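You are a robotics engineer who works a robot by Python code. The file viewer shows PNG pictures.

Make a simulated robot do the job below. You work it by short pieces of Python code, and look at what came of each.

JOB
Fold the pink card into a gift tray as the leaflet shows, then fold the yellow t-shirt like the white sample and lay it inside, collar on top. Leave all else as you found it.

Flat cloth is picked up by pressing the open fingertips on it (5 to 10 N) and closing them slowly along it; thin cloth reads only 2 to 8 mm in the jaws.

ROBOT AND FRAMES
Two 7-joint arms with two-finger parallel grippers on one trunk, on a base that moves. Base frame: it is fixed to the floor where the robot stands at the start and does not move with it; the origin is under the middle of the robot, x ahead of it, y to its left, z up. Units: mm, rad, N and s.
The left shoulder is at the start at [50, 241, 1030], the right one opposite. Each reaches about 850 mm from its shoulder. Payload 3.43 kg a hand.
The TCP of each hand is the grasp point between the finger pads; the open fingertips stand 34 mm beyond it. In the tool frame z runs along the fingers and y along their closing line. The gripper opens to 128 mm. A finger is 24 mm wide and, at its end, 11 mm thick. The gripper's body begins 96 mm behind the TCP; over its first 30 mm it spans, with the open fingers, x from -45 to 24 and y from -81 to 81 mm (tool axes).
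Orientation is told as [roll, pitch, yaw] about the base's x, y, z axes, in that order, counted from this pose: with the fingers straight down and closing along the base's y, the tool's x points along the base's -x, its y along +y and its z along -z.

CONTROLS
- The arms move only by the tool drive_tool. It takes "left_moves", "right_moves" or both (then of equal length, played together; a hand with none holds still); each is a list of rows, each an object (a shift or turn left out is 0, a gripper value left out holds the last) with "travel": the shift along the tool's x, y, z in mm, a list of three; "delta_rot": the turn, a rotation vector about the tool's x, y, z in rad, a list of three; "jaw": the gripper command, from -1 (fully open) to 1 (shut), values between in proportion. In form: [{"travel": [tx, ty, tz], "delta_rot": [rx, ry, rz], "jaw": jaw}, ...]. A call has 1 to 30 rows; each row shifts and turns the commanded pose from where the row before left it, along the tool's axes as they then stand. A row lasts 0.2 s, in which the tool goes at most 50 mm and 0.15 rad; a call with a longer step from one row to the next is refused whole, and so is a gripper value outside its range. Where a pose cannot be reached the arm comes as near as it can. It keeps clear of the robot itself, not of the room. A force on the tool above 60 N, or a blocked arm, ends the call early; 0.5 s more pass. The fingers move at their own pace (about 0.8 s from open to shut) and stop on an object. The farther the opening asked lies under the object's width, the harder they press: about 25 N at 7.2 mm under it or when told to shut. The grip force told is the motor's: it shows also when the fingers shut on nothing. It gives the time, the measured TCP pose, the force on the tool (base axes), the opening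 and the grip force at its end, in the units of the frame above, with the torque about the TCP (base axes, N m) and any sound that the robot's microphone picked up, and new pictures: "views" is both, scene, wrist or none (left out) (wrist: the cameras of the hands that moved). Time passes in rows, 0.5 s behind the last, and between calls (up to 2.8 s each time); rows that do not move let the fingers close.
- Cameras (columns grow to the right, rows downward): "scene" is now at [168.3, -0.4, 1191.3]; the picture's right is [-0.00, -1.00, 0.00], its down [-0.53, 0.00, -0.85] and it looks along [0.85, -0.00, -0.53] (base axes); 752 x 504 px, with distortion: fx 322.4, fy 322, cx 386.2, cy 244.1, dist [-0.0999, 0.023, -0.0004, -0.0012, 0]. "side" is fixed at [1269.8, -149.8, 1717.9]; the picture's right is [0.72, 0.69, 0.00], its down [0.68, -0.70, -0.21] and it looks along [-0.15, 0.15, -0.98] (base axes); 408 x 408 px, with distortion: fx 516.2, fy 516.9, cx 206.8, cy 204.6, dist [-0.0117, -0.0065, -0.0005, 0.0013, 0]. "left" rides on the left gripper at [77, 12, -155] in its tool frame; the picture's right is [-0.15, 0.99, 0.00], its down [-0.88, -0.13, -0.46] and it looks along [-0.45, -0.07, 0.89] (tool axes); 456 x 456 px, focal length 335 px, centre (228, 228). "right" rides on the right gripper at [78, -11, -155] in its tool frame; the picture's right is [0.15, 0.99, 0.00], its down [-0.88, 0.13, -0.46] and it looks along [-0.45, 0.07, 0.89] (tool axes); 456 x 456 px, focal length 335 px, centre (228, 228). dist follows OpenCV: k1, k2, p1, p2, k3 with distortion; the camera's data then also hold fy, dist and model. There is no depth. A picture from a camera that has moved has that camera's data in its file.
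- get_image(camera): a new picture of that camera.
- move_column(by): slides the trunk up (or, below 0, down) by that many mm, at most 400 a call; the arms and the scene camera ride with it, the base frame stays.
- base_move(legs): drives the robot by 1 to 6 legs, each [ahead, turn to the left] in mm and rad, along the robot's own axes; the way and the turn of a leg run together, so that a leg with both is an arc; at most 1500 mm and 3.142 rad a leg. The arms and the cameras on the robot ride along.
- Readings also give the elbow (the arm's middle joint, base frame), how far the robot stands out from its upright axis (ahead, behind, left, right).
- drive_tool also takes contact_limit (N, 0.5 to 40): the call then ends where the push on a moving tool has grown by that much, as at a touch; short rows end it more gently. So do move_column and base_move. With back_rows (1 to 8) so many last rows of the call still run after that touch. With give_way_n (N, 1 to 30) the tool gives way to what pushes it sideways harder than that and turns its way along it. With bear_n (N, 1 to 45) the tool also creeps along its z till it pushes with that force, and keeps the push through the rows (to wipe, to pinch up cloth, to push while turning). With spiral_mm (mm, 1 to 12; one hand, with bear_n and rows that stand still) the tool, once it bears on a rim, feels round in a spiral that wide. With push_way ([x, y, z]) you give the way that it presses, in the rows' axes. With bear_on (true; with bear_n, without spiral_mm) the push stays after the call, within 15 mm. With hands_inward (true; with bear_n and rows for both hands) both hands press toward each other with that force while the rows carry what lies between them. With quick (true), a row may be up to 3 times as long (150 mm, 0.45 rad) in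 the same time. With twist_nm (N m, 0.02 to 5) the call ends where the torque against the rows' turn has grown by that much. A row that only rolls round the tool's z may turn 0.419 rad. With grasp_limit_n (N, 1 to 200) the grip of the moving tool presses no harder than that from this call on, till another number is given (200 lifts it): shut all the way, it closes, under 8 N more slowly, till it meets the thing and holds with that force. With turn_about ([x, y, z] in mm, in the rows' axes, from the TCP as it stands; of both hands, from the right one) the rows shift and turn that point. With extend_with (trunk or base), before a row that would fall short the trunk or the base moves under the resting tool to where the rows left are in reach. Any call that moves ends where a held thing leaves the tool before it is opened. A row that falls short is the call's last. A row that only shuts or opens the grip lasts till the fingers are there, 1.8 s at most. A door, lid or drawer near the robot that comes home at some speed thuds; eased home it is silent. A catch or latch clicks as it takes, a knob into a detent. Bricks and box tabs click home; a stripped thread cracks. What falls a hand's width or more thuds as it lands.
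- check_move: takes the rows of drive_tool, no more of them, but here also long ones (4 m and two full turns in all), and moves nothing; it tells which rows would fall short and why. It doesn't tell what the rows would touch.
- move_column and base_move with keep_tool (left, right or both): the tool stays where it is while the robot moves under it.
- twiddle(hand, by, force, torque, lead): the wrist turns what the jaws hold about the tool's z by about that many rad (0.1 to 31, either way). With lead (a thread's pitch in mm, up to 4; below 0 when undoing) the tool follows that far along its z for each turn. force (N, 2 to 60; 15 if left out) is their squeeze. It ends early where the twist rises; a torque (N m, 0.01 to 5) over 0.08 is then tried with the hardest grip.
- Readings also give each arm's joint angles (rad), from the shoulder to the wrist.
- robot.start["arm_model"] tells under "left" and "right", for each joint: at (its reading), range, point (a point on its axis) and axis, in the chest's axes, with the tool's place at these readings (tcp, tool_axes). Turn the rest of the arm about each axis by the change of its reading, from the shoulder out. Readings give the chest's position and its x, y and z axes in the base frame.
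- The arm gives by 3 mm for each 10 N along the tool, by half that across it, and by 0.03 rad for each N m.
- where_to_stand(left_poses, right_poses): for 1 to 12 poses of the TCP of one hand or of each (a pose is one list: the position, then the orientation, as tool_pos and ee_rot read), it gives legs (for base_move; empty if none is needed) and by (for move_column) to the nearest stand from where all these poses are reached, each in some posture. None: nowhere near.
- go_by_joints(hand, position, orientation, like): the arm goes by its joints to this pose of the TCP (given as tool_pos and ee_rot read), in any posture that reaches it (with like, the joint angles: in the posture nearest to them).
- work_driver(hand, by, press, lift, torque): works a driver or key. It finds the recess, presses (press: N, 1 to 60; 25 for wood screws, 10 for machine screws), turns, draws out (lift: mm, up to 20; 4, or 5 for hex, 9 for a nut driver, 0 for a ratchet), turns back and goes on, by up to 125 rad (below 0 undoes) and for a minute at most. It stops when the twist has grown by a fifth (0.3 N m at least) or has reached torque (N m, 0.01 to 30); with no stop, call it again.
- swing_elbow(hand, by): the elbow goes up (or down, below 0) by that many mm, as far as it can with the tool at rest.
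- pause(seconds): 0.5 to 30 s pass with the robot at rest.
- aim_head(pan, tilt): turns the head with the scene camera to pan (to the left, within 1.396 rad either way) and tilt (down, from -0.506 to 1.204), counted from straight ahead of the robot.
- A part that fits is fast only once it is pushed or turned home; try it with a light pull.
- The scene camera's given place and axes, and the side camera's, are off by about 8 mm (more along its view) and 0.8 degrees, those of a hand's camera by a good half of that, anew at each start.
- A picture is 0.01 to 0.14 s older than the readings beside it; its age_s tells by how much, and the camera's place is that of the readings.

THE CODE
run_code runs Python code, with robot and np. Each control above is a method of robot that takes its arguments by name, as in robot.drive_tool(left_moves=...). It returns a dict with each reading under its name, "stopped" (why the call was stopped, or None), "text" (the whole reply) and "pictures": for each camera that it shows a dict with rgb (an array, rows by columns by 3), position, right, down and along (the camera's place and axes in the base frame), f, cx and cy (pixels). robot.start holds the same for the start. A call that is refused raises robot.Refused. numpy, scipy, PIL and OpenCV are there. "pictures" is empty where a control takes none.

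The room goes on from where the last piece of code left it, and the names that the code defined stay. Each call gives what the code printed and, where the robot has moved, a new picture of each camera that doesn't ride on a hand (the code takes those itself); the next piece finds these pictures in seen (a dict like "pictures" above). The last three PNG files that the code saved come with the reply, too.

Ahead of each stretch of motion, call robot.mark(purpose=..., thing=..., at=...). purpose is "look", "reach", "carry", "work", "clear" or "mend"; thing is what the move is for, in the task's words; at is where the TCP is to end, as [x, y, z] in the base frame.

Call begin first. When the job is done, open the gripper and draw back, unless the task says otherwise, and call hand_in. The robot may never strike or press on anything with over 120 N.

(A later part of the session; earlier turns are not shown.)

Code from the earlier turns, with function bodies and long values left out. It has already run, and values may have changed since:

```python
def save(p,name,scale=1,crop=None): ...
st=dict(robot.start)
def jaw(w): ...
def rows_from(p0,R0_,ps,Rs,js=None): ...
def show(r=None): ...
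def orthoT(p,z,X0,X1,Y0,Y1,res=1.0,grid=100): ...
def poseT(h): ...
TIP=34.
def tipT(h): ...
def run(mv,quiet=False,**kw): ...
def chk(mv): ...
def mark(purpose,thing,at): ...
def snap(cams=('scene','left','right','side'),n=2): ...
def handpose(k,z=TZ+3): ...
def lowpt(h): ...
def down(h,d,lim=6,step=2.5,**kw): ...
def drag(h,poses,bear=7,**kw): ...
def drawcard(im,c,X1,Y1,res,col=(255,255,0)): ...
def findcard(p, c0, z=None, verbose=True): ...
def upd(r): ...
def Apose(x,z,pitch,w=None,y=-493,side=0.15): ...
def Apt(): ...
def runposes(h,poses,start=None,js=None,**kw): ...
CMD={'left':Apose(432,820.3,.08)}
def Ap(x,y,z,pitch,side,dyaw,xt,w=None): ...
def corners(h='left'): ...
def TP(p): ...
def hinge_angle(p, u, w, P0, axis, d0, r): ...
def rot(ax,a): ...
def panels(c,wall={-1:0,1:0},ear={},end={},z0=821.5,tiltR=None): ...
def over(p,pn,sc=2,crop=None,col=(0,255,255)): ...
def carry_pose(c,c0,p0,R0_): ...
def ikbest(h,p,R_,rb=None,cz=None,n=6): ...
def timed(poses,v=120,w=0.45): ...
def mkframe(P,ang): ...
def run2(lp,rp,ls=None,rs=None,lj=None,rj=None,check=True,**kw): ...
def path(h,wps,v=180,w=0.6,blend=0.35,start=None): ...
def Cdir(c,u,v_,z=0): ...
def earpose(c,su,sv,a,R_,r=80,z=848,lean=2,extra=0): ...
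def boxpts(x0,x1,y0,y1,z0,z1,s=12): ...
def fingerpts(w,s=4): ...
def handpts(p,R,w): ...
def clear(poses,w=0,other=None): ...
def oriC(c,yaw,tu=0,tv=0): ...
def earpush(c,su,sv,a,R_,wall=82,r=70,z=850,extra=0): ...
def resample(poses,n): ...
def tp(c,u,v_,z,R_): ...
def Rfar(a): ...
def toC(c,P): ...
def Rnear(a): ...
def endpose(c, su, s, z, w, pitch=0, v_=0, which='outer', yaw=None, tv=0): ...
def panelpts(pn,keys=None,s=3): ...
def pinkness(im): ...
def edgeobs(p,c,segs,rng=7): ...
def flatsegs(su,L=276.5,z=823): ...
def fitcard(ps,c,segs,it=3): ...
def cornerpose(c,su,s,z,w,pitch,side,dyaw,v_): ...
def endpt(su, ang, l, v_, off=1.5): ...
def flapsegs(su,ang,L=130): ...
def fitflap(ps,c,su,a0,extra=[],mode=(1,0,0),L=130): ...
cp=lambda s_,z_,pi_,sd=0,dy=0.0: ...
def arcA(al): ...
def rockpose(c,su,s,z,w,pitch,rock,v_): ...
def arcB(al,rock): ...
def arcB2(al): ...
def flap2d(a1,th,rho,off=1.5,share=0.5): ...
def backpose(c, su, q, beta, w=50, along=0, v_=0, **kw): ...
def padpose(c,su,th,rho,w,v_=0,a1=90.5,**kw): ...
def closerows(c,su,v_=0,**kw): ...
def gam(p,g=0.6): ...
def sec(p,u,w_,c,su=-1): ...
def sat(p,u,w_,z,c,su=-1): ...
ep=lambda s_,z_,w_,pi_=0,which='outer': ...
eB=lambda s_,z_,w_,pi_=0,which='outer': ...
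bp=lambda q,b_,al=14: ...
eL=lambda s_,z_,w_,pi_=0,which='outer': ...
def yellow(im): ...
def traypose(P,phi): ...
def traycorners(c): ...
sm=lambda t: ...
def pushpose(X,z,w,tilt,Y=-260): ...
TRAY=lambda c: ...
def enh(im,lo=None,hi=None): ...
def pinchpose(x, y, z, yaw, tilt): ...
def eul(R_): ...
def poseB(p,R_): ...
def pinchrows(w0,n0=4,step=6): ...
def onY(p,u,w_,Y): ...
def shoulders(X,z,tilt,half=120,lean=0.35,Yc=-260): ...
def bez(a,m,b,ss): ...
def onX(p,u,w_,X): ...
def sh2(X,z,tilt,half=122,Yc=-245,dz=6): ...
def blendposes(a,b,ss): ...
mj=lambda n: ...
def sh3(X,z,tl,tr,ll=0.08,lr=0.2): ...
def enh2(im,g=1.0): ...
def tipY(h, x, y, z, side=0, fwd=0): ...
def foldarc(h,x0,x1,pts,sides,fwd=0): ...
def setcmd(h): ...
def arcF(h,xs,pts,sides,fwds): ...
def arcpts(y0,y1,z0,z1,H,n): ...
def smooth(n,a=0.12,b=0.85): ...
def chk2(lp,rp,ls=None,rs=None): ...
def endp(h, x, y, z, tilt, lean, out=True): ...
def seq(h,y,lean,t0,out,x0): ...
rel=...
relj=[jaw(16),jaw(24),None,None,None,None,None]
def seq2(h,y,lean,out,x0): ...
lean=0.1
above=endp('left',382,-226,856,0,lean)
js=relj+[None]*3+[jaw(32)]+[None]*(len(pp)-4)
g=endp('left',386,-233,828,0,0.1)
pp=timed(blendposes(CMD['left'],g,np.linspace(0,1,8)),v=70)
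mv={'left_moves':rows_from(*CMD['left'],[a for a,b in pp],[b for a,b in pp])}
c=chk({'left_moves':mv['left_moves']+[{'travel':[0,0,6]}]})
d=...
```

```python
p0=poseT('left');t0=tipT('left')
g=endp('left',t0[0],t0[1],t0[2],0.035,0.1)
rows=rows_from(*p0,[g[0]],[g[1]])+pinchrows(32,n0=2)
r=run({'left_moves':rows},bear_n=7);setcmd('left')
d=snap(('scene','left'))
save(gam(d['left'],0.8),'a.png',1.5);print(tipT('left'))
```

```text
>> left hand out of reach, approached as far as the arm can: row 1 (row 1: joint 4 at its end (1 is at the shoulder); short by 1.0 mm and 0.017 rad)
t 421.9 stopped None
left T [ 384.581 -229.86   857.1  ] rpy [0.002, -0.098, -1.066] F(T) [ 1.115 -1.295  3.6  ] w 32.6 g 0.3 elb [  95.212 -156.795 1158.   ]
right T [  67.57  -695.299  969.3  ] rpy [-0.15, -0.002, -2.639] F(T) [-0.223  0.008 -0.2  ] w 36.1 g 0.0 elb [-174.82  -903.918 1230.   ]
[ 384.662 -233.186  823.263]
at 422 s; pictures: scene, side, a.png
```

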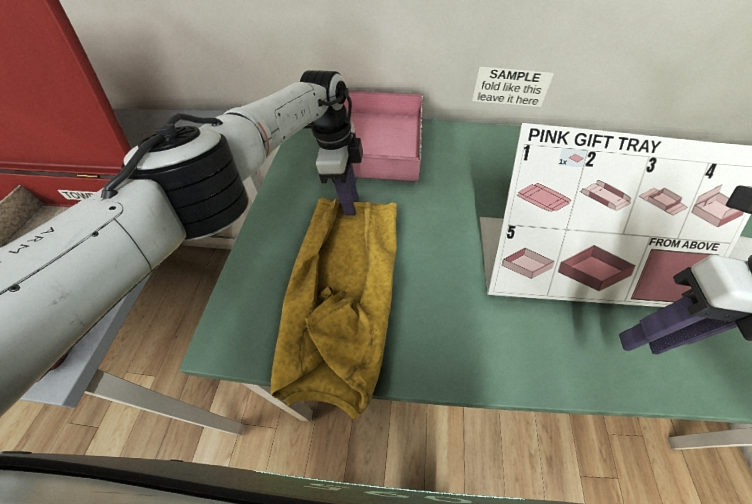

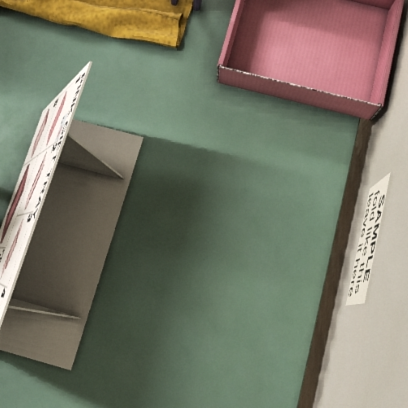

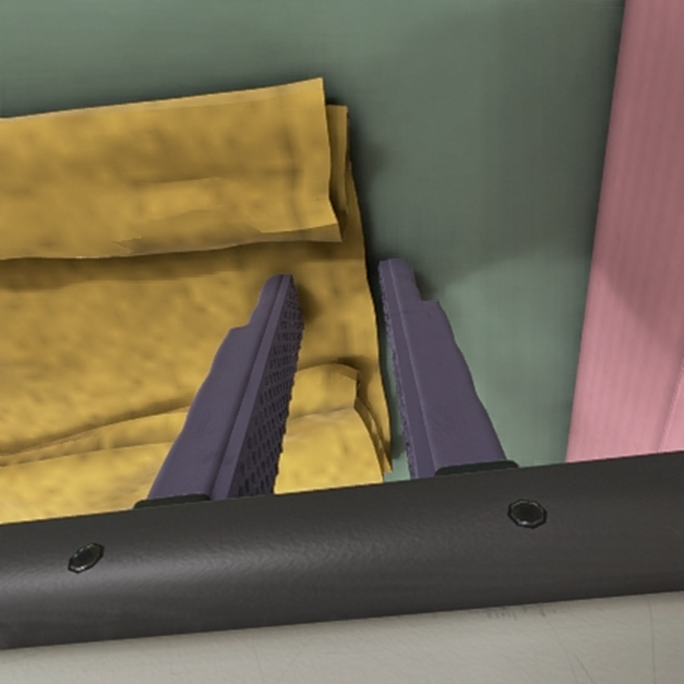

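```python
print(st['left_joint angles'])
p0=poseT('left');t0=tipT('left')
g=endp('left',t0[0],t0[1],t0[2]-1.0,0.03,0.1)
rows=rows_from(*p0,[g[0]],[g[1]])
c=chk({'left_moves':rows})
if 'every row' in c['text']:
    r=run({'left_moves':rows+pinchrows(32,n0=2)});setcmd('left')
    d=snap(('scene','left'))
    save(gam(d['left'],0.8),'a.png',1.5);print(tipT('left'),st['left_joint angles'])
```

```text
[1.337, -0.08, -1.485, 0.152, -1.613, 1.333, 1.789]
1 rows: every row is in reach
t 425.8 stopped None
left T [ 382.443 -229.601  857.2  ] rpy [0.033, -0.103, -1.079] F(T) [-0.226 -1.245  6.7  ] w 2.4 g 24.9 elb [  97.926 -108.116 1153.   ]
right T [  67.57  -695.299  969.5  ] rpy [-0.15, -0.002, -2.639] F(T) [-0.911 -0.414 -0.2  ] w 36.1 g 0.2 elb [-174.82  -903.918 1230.   ]
left_mean force [0.83, -0.64, 6.84]
right_mean force [-0.64, -0.75, -0.29]
[ 383.533 -233.105  823.399] [1.323, 0.079, -1.497, 0.473, -1.646, 1.307, 1.946]
at 426 s; pictures: scene, side, a.png
```

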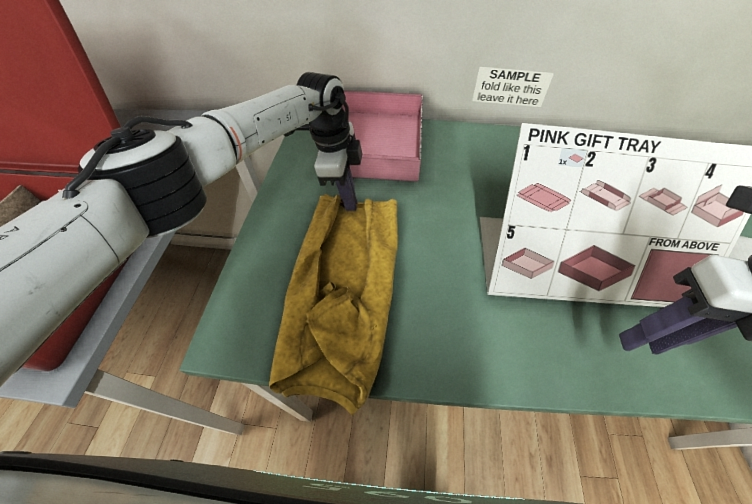

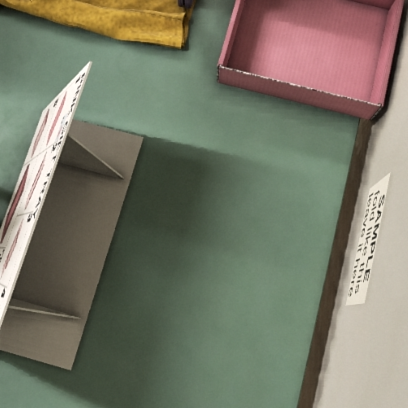

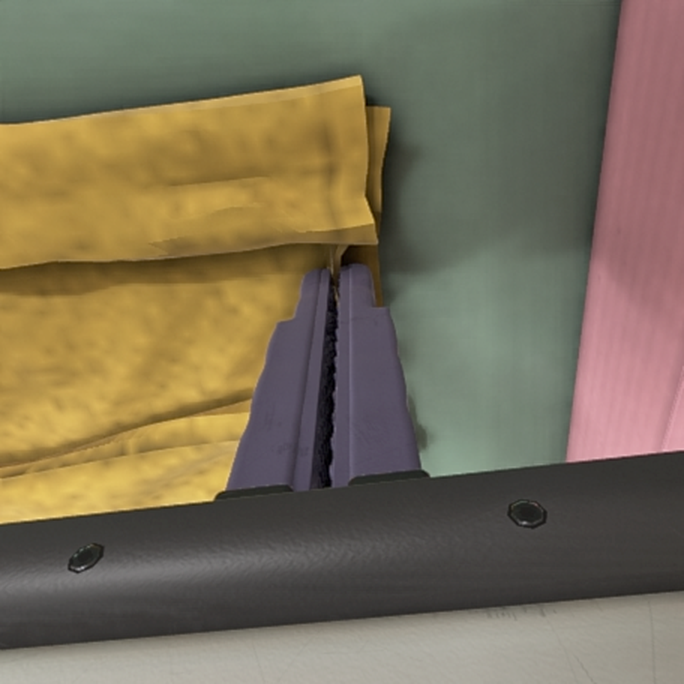

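```python
poses=[endp('left',x,-233,z,t,0.1) for x,z,t in [(384,827,0.04),(387,830,0.07),(395,831,0.12),(406,831,0.17),(417,831,0.22),(425,831,0.25),(428,831,0.26)]]
mv={'left_moves':rows_from(*CMD['left'],[a for a,b in poses],[b for a,b in poses])}
c=chk(mv)
if 'every row' in c['text']:
    mark('work','yellow t-shirt, drawn onto the table',poses[-1][0])
    r=run(mv);CMD['left']=poses[-1]
    d=snap(('scene','left','side'))
    save(gam(d['left'],0.8),'a.png',1.5)
    save(np.hstack([orthoT(d['scene'],824,-60,520,-460,-60,0.6,50),orthoT(d['side'],824,-60,520,-460,-60,0.6,50)]),'b.png')
    print(tipT('left'))
```

```text
7 rows: every row is in reach
t 427.7 stopped None
left T [ 419.45  -229.686  862.2  ] rpy [0.265, -0.096, -1.094] F(T) [ 1.238  0.804 -1.4  ] w 2.4 g 25.2 elb [  94.709  -74.432 1151.   ]
right T [  68.112 -695.14   969.3  ] rpy [-0.15, -0.002, -2.639] F(T) [-0.831 -0.685  0.   ] w 36.1 g 0.1 elb [-174.82  -903.918 1230.   ]
[ 428.276 -233.046  829.538]
at 428 s; pictures: scene, side, a.png, b.png
```

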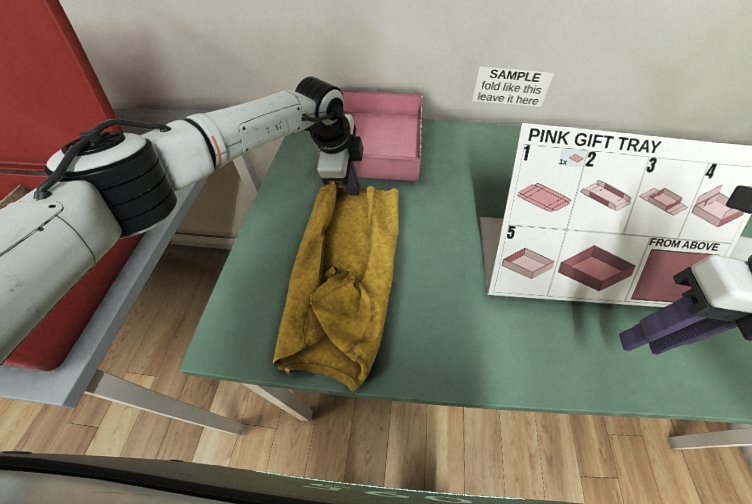

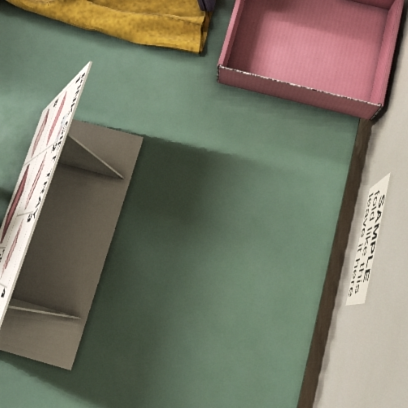

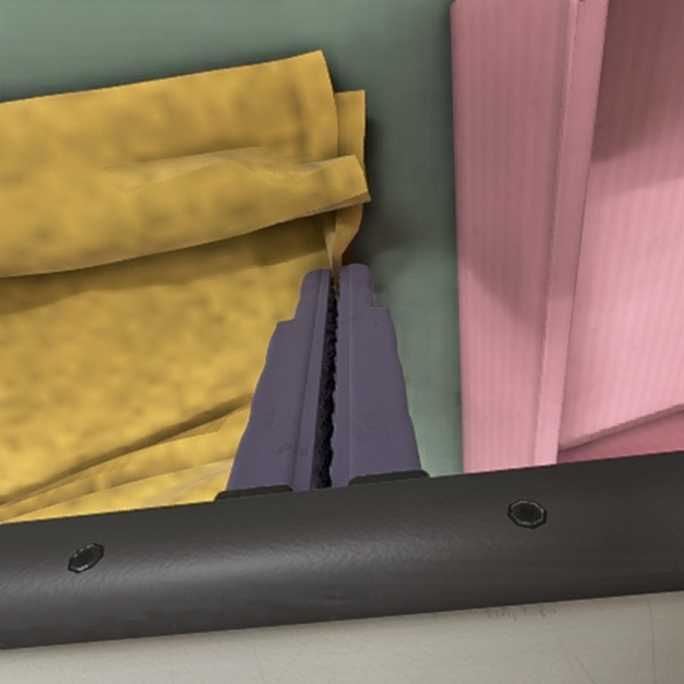

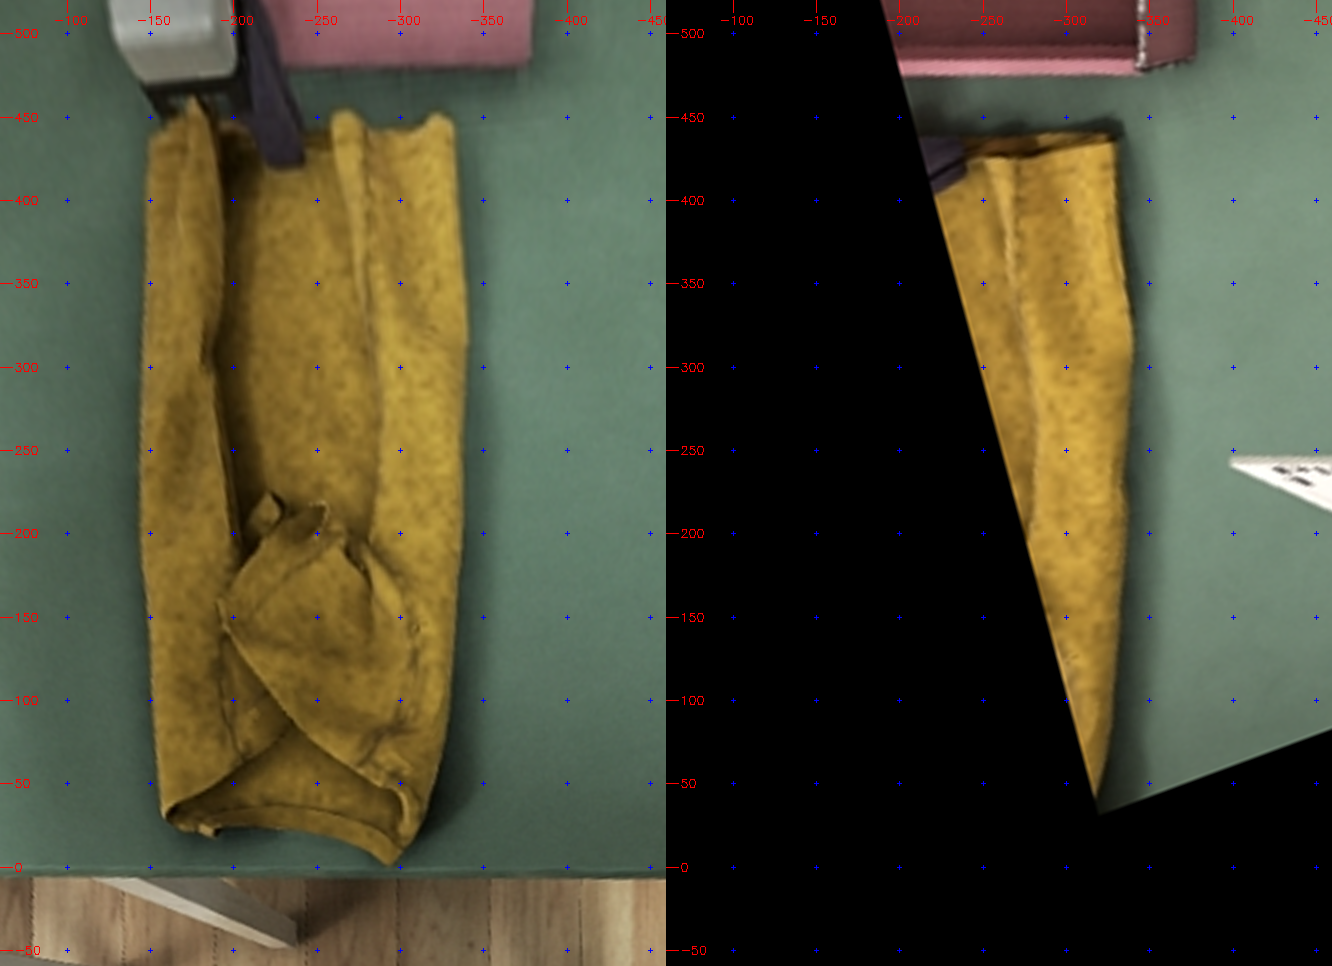

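```python
relL=[endp('left',x,-233,z,t,0.1) for x,z,t in [(432,830.5,0.27),(435,830.5,0.28),(436,831,0.28),(437,832,0.28),(439,835,0.28),(441,843,0.28),(440,858,0.27)]]
relLj=[None,jaw(16),jaw(22),None,None,None,None]
Lw=endp('left',70,-160,905,0,0.08)
lp=relL+path('left',[(*endp('left',400,-205,900,0.2,0.1),None),(*endp('left',200,-150,925,0.05,0.08),None),(*Lw,None)],v=200,w=0.6,start=relL[-1])
for fw in (0.05,0.1,0.15):
    Rs=tipY('right',268,-241,868,0,fw)
    rp=path('right',[(*tipY('right',100,-470,935,0.1,0.02),None),(*tipY('right',250,-270,910,0.02,fw),None),(*Rs,None)],v=200,w=0.6,start=CMD['right'])
    lag=len(lp)-len(rp)+3
    rp=[CMD['right']]*lag+rp
    n=len(rp);lq=lp+[lp[-1]]*(n-len(lp))
    print(fw,n,np.array([clear([b],128,other=(*a,36))[0] for a,b in zip(lq,rp)]).min(0))
    chk2(lq,rp+[tipY('right',268,-241,829,0,fw)])
```

```text
0.05 22 [ 82. 340.  38.]
23 rows: right hand would fall short: row 23 (row 23: the arm would meet the robot's body; short by 22.0 mm and 0.0 rad; the last pose is in reach with the trunk moved by -200.0 mm; with extend_with the robot looks for a place from which the rows are in reach)
0.1 22 [ 82. 339.  34.]
23 rows: every row is in reach
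0.15 22 [ 82. 339.  30.]
23 rows: every row is in reach
at 428 s; pictures: scene, side
```

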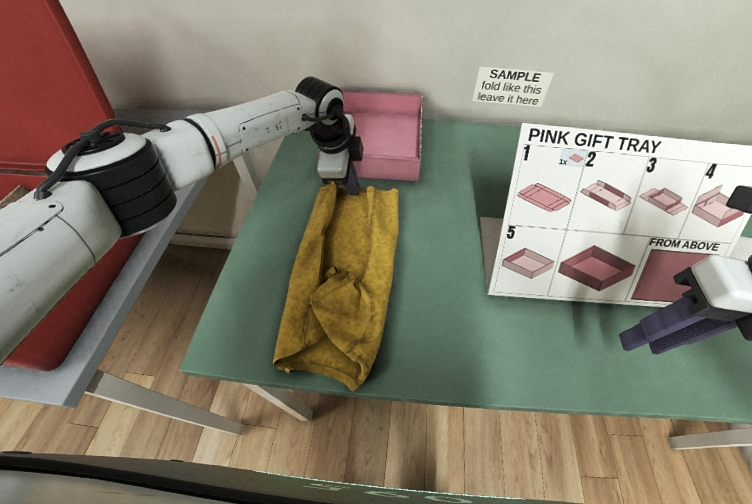

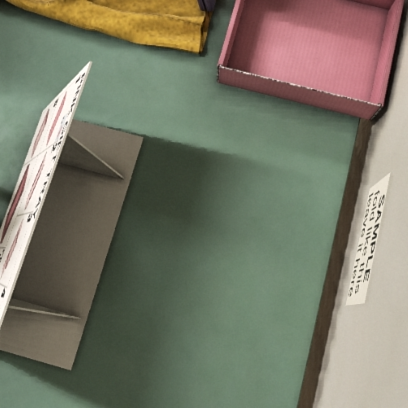

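```python
Lw=endp('left',55,-120,900,0,0.12)
lp=relL+path('left',[(*endp('left',400,-200,900,0.2,0.1),None),(*endp('left',200,-120,920,0.05,0.12),None),(*Lw,None)],v=200,w=0.6,start=relL[-1])
fw=0.15
Rs=tipY('right',268,-241,866,0,fw)
rp=path('right',[(*tipY('right',100,-470,935,0.1,0.02),None),(*tipY('right',250,-270,910,0.02,fw),None),(*Rs,None)],v=200,w=0.6,start=CMD['right'])
lag=len(lp)-len(rp)+3;rp=[CMD['right']]*lag+rp
n=len(rp);lq=lp+[lp[-1]]*(n-len(lp))
print(np.array([clear([b],128,other=(*a,36))[0] for a,b in zip(lq,rp)]).min(0))
lj=relLj+[None]*4+[jaw(40)];rj=[None]*(lag+3)+[-1.0]
mark('reach','yellow t-shirt, side flaps',Rs[0])
r=run2(lp,rp,ls=CMD['left'],rs=CMD['right'],lj=lj,rj=rj)
d=snap()
save(np.hstack([gam(d['left'],0.8)['rgb'],gam(d['right'],0.8)['rgb']]),'a.png',1.5)
save(np.hstack([orthoT(d['scene'],824,-60,520,-460,-60,0.6,50),orthoT(d['right'],832,-60,520,-460,-60,0.6,50)]),'b.png')
print(tipT('right'))
```

```text
[ 83. 339.  62.]
22 rows: every row is in reach
t 432.7 stopped None
left T [  54.744 -116.393  930.9  ] rpy [0.009, -0.119, -1.066] F(T) [ 0.259  2.138 -1.5  ] w 40.5 g 0.0 elb [ -87.96   174.954 1201.   ]
right T [ 259.998 -240.42   899.4  ] rpy [-0.003, 0.15, -2.637] F(T) [-0.758  0.073  1.8  ] w 127.6 g 0.1 elb [  90.58  -496.294 1219.   ]
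[ 265.079 -240.3    865.782]
at 433 s; pictures: scene, side, a.png, b.png
```

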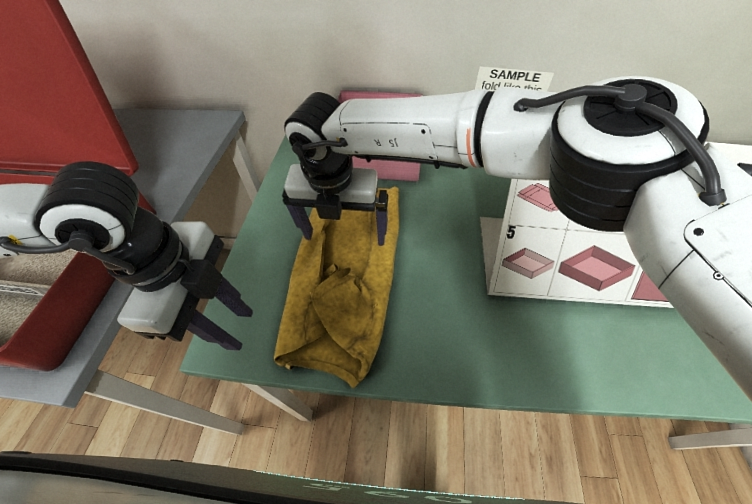

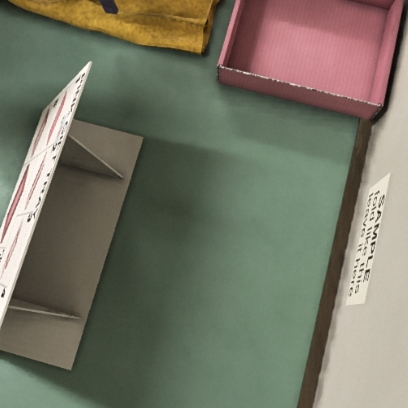

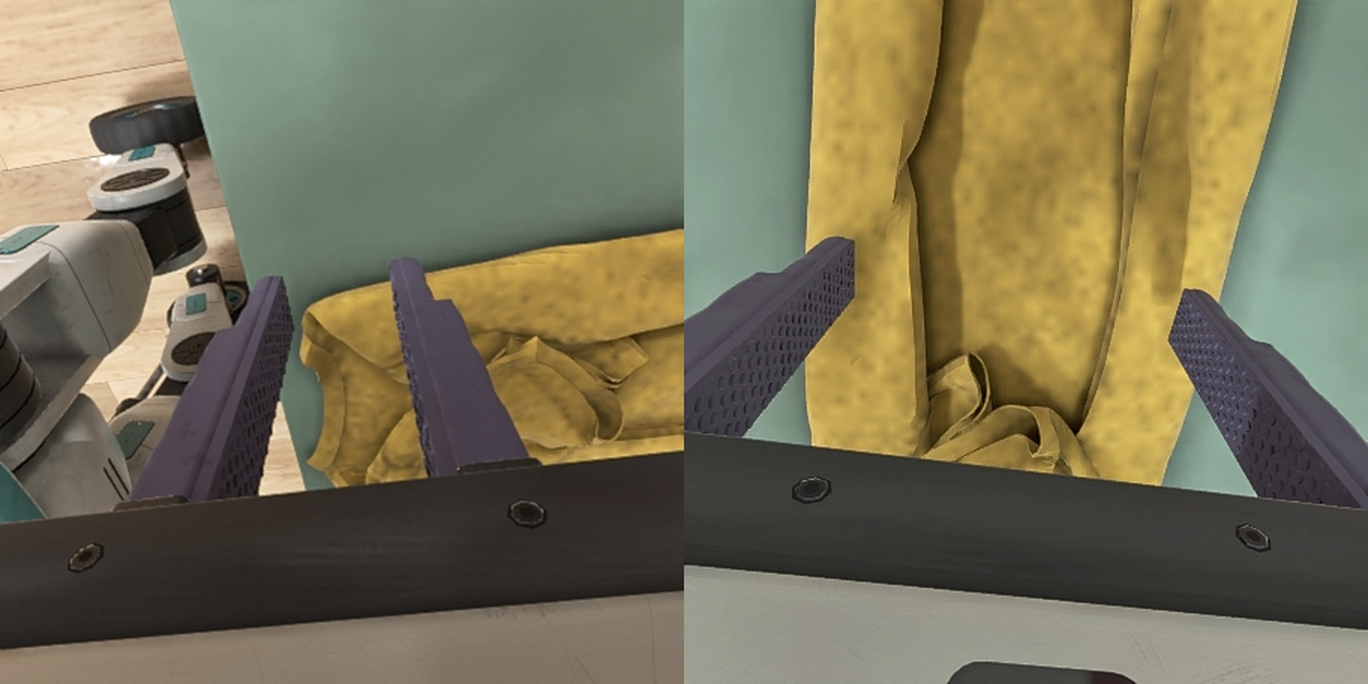

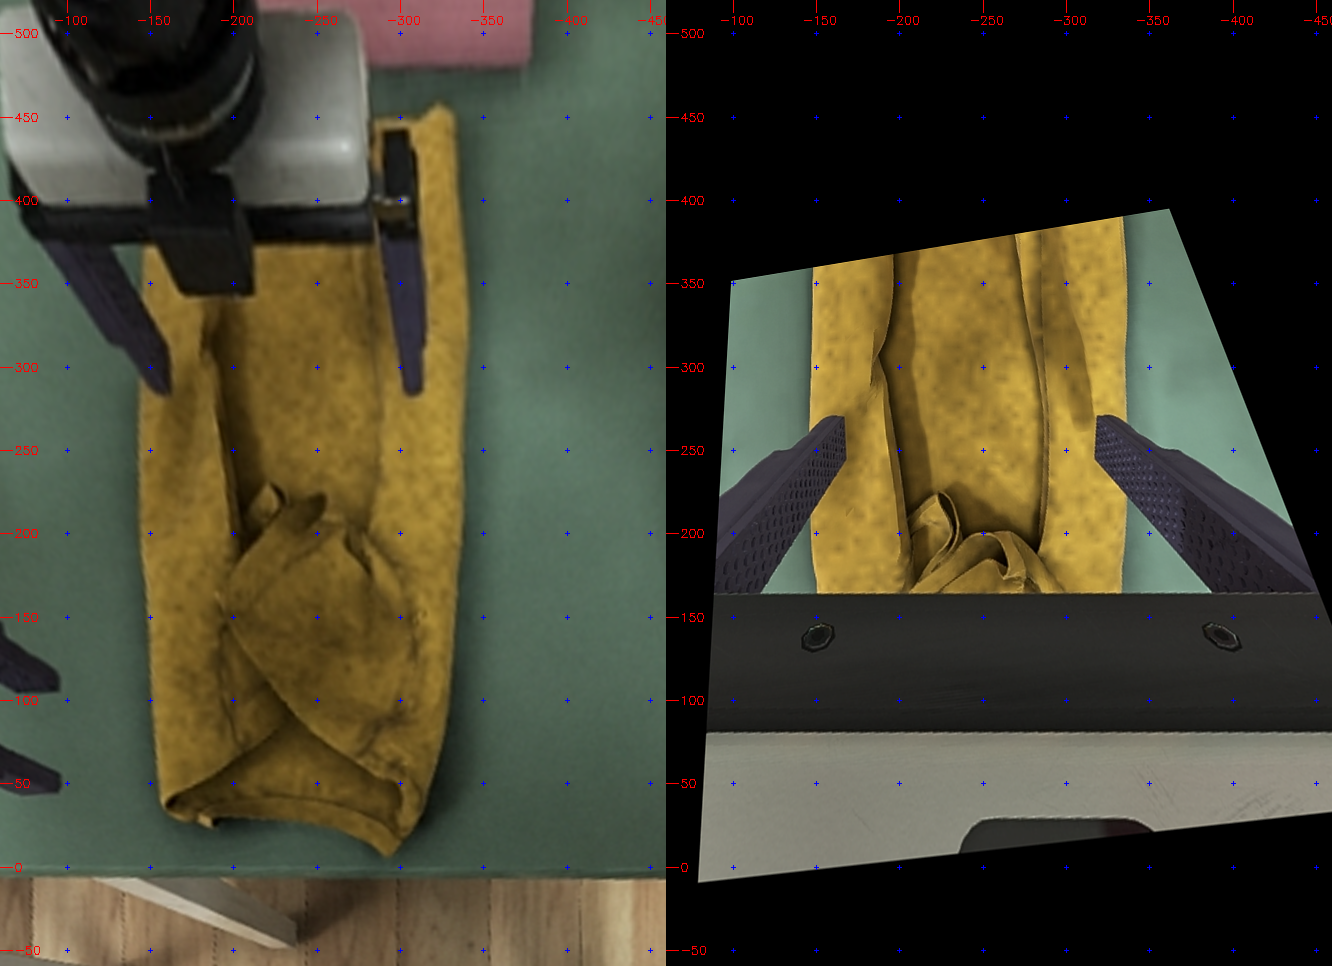

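```python
g=tipY('right',268,-241.5,830.5,0,0.15)
pp=timed(blendposes(CMD['right'],g,np.linspace(0,1,8)),v=60)
ws=[120,112,104,96,88,80]
poses=pp+[g]*(len(ws)+1)
mark('work','yellow t-shirt, side flaps',g[0])
r=runposes('right',poses,start=CMD['right'],js=[None]*len(pp)+[jaw(w) for w in ws]+[None]);CMD['right']=g
d=snap(('scene','right','side'))
save(gam(d['right'],0.8),'a.png',1.5)
save(np.hstack([orthoT(d['scene'],828,-60,520,-460,-60,0.6,50),orthoT(d['right'],830,-60,520,-460,-60,0.6,50)]),'b.png')
print(tipT('right'))
```

```text
t 437.8 stopped None
left T [  54.656 -116.345  930.9  ] rpy [0.009, -0.119, -1.066] F(T) [ 0.163  1.963 -1.6  ] w 40.5 g 0.1 elb [ -87.96   174.954 1201.   ]
right T [ 259.894 -240.819  864.4  ] rpy [0.005, 0.15, -2.635] F(T) [-1.38   0.186  0.3  ] w 77.9 g 0.0 elb [  85.965 -488.066 1196.   ]
left_mean force [-0.73, 1.92, -1.62]
right_mean force [-1.26, -0.73, 0.31]
[ 264.976 -240.96   830.782]
at 438 s; pictures: scene, side, a.png, b.png
```

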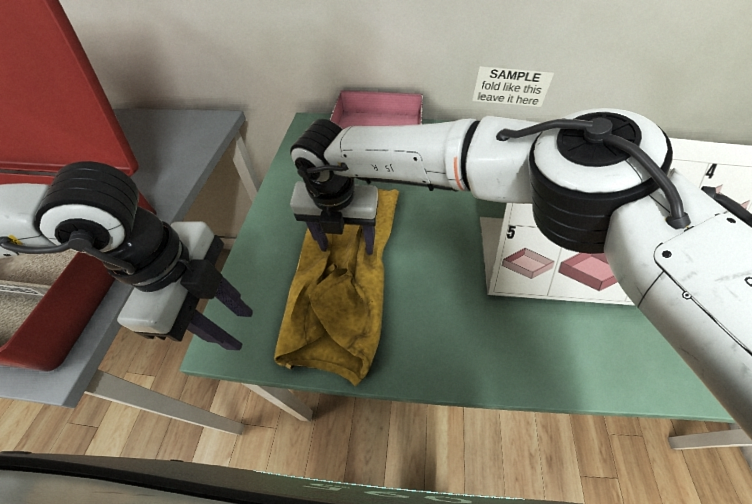

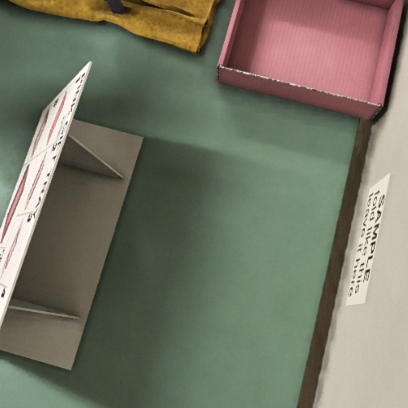

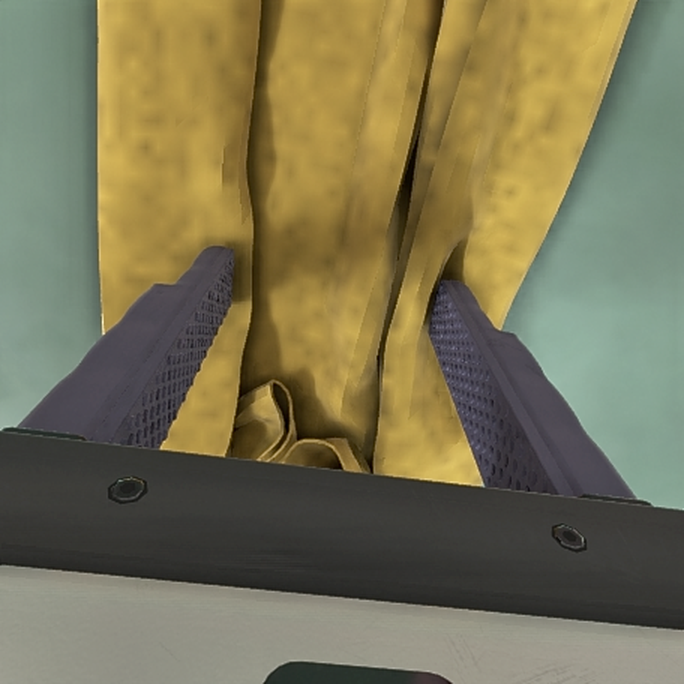

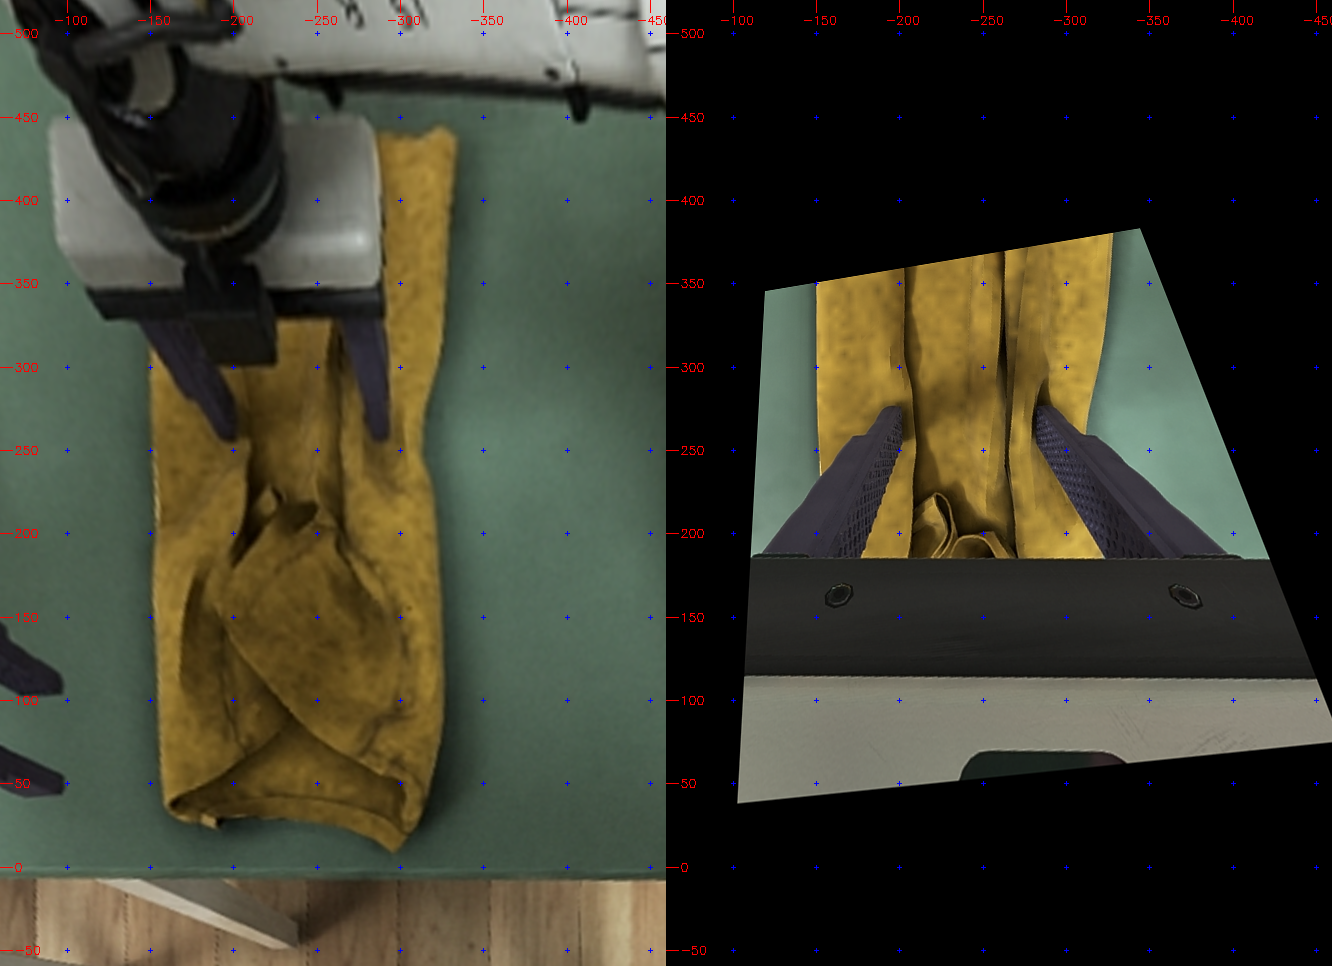

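```python
La=endp('left',52,-174,866,0,0.08);Ra=endp('right',34,-302,866,0,0.18,False)
rp=path('right',[(*tipY('right',266,-243,885,0,0.14),None),(*endp('right',90,-305,905,0.02,0.17,False),None),(*Ra,None)],v=170,w=0.72,start=CMD['right'])
lp=timed(blendposes(CMD['left'],La,np.linspace(0,1,8)),v=70)
lp=[CMD['left']]*(len(rp)-len(lp))+lp
print(np.array([clear([b],78,other=(*a,40))[0] for a,b in zip(lp,rp)]).T)
rj=[None]*5+[jaw(40)]
mark('reach','yellow t-shirt, shoulder corners',Ra[0])
r=run2(lp,rp,ls=CMD['left'],rs=CMD['right'],rj=rj)
d=snap()
save(np.hstack([gam(d['left'],0.8)['rgb'],gam(d['right'],0.8)['rgb']]),'a.png',1.5)
save(np.hstack([orthoT(d['scene'],826,-60,520,-460,-60,0.6,50),orthoT(d['side'],826,-60,520,-460,-60,0.6,50)]),'b.png')
save(np.hstack([orthoT(gam(d['left'],0.8),826,-20,140,-340,-140,0.3,20),orthoT(gam(d['right'],0.8),826,-20,140,-340,-140,0.3,20)]),'c.png')
```

```text
[[192. 192. 191. 188. 183. 177. 172. 170. 169. 170. 174. 179. 186. 196. 203. 207.]
 [361. 366. 374. 379. 386. 393. 401. 411. 421. 432. 444. 457. 468. 469. 466. 464.]
 [ 65.  65.  50.  45.  52.  54.  51.  62.  76.  72.  75.  71.  61.  50.  39.  35.]]
16 rows: every row is in reach
t 442.0 stopped None
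left T [  51.564 -171.543  897.1  ] rpy [0.005, -0.085, -1.066] F(T) [ 0.328  0.391 -0.6  ] w 40.5 g 0.1 elb [ -26.729  136.863 1172.   ]
right T [  31.225 -308.621  899.7  ] rpy [0.003, 0.183, -1.068] F(T) [0.455 0.207 0.4  ] w 39.8 g 0.1 elb [ 104.427 -616.748 1253.   ]
at 442 s; pictures: scene, side, a.png, b.png, c.png
```

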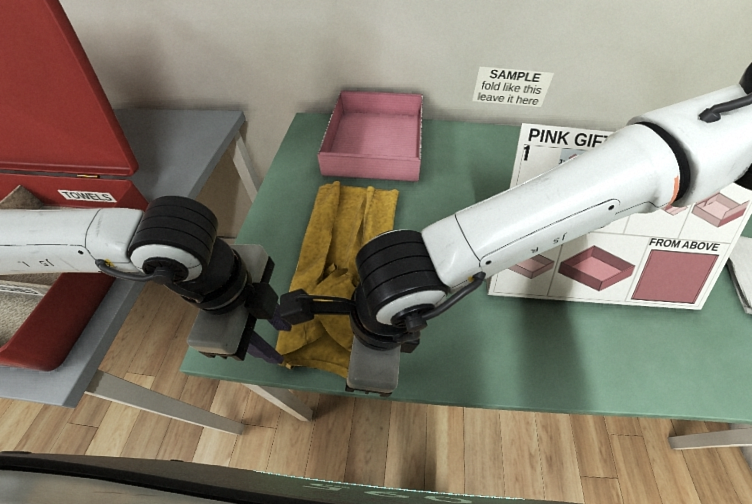

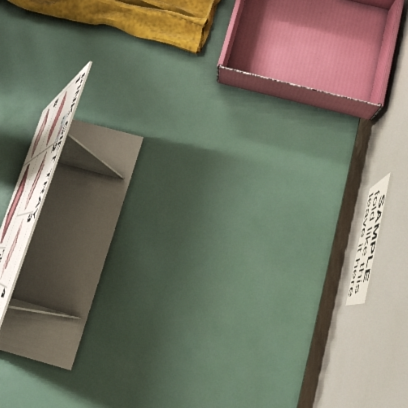

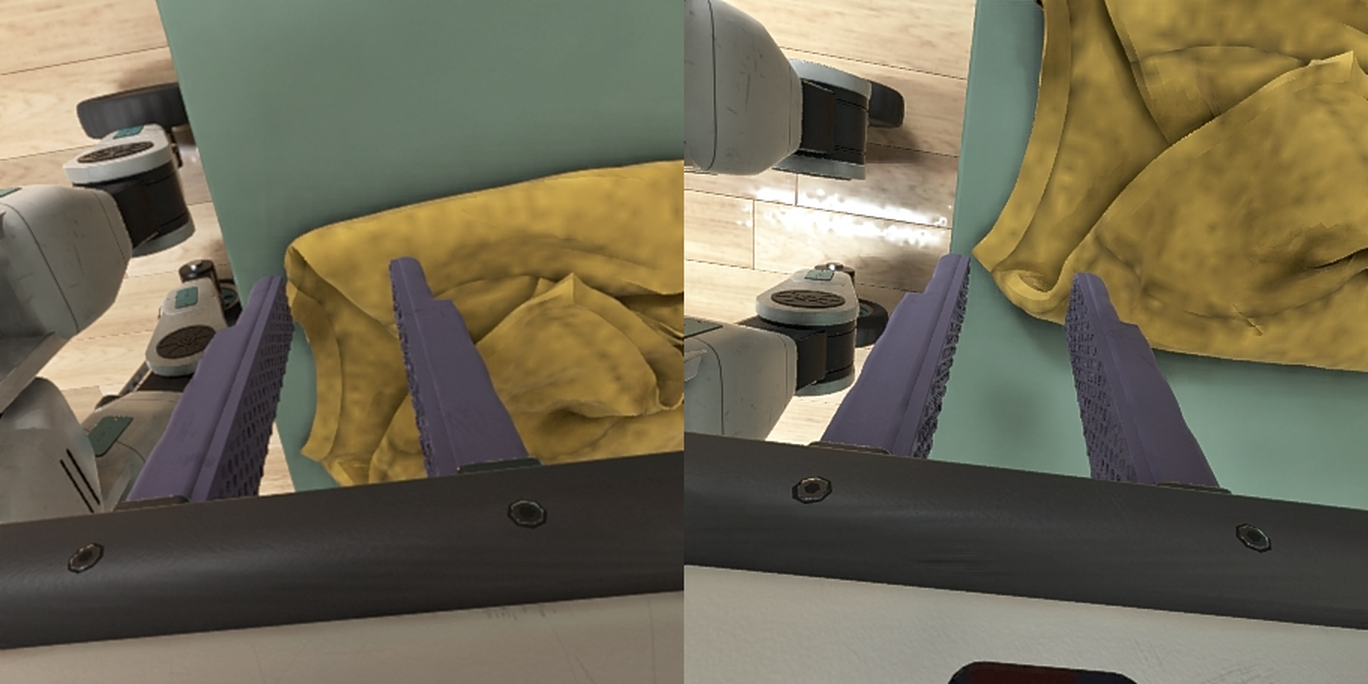

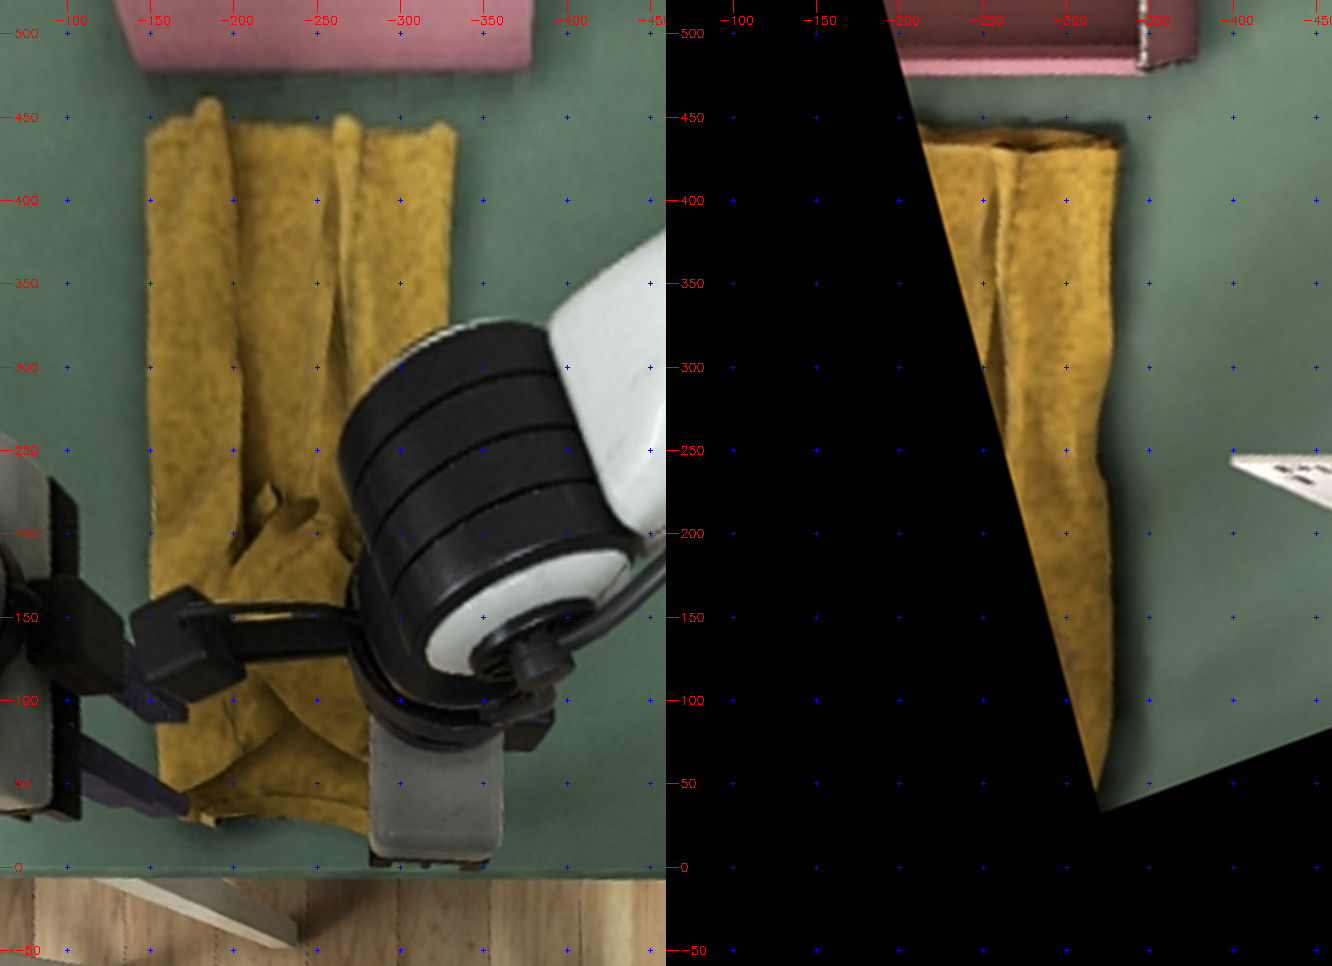

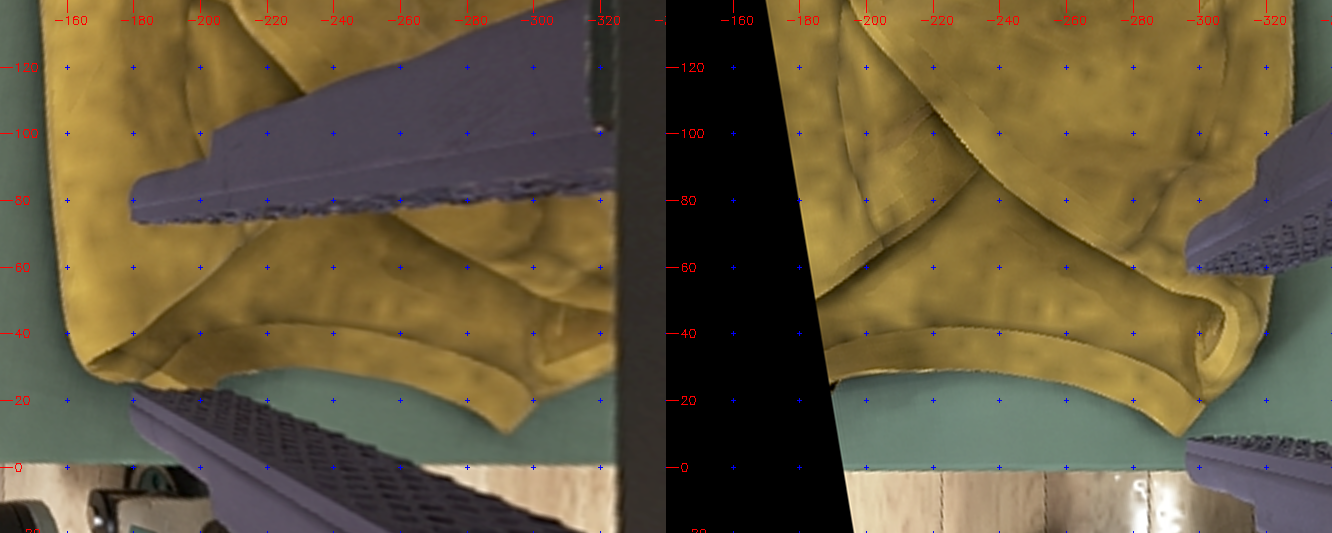

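```python
Lg=endp('left',38.5,-173,831,0,0.08);Rg=endp('right',30,-305,831,0,0.18,False)
def down(h,g):
    a=CMD[h];ta=a[0]+TIP*a[1][:,2];tg=g[0]+TIP*g[1][:,2]
    mid=(g[0]+np.array([0,0,22]),g[1])
    return path(h,[(*mid,None),(*g,None)],v=60,start=a)
lp=down('left',Lg);rp=down('right',Rg)
r=run2(lp,rp,ls=CMD['left'],rs=CMD['right'],lj=[jaw(36)],rj=[jaw(44)],quiet=True)
d=snap(('left','right'))
save(np.hstack([gam(d['left'],0.8)['rgb'],gam(d['right'],0.8)['rgb']]),'a.png',1.5)
print(tipT('left'),tipT('right'));show()
```

```text
5 rows: every row is in reach
[  38.636 -173.403  828.201] [  27.647 -305.117  830.868]
t 443.4 stopped None
left T [  38.524 -170.788  862.1  ] rpy [0.003, -0.077, -1.066] F(T) [ 0.988 -1.111 -0.1  ] w 36.3 g 0.0 elb [ -30.405  134.316 1155.   ]
right T [  27.59  -311.305  864.3  ] rpy [0.002, 0.183, -1.068] F(T) [-0.702  0.384  1.7  ] w 44.0 g 0.1 elb [ 105.952 -611.883 1229.   ]
at 443 s; pictures: scene, side, a.png
```

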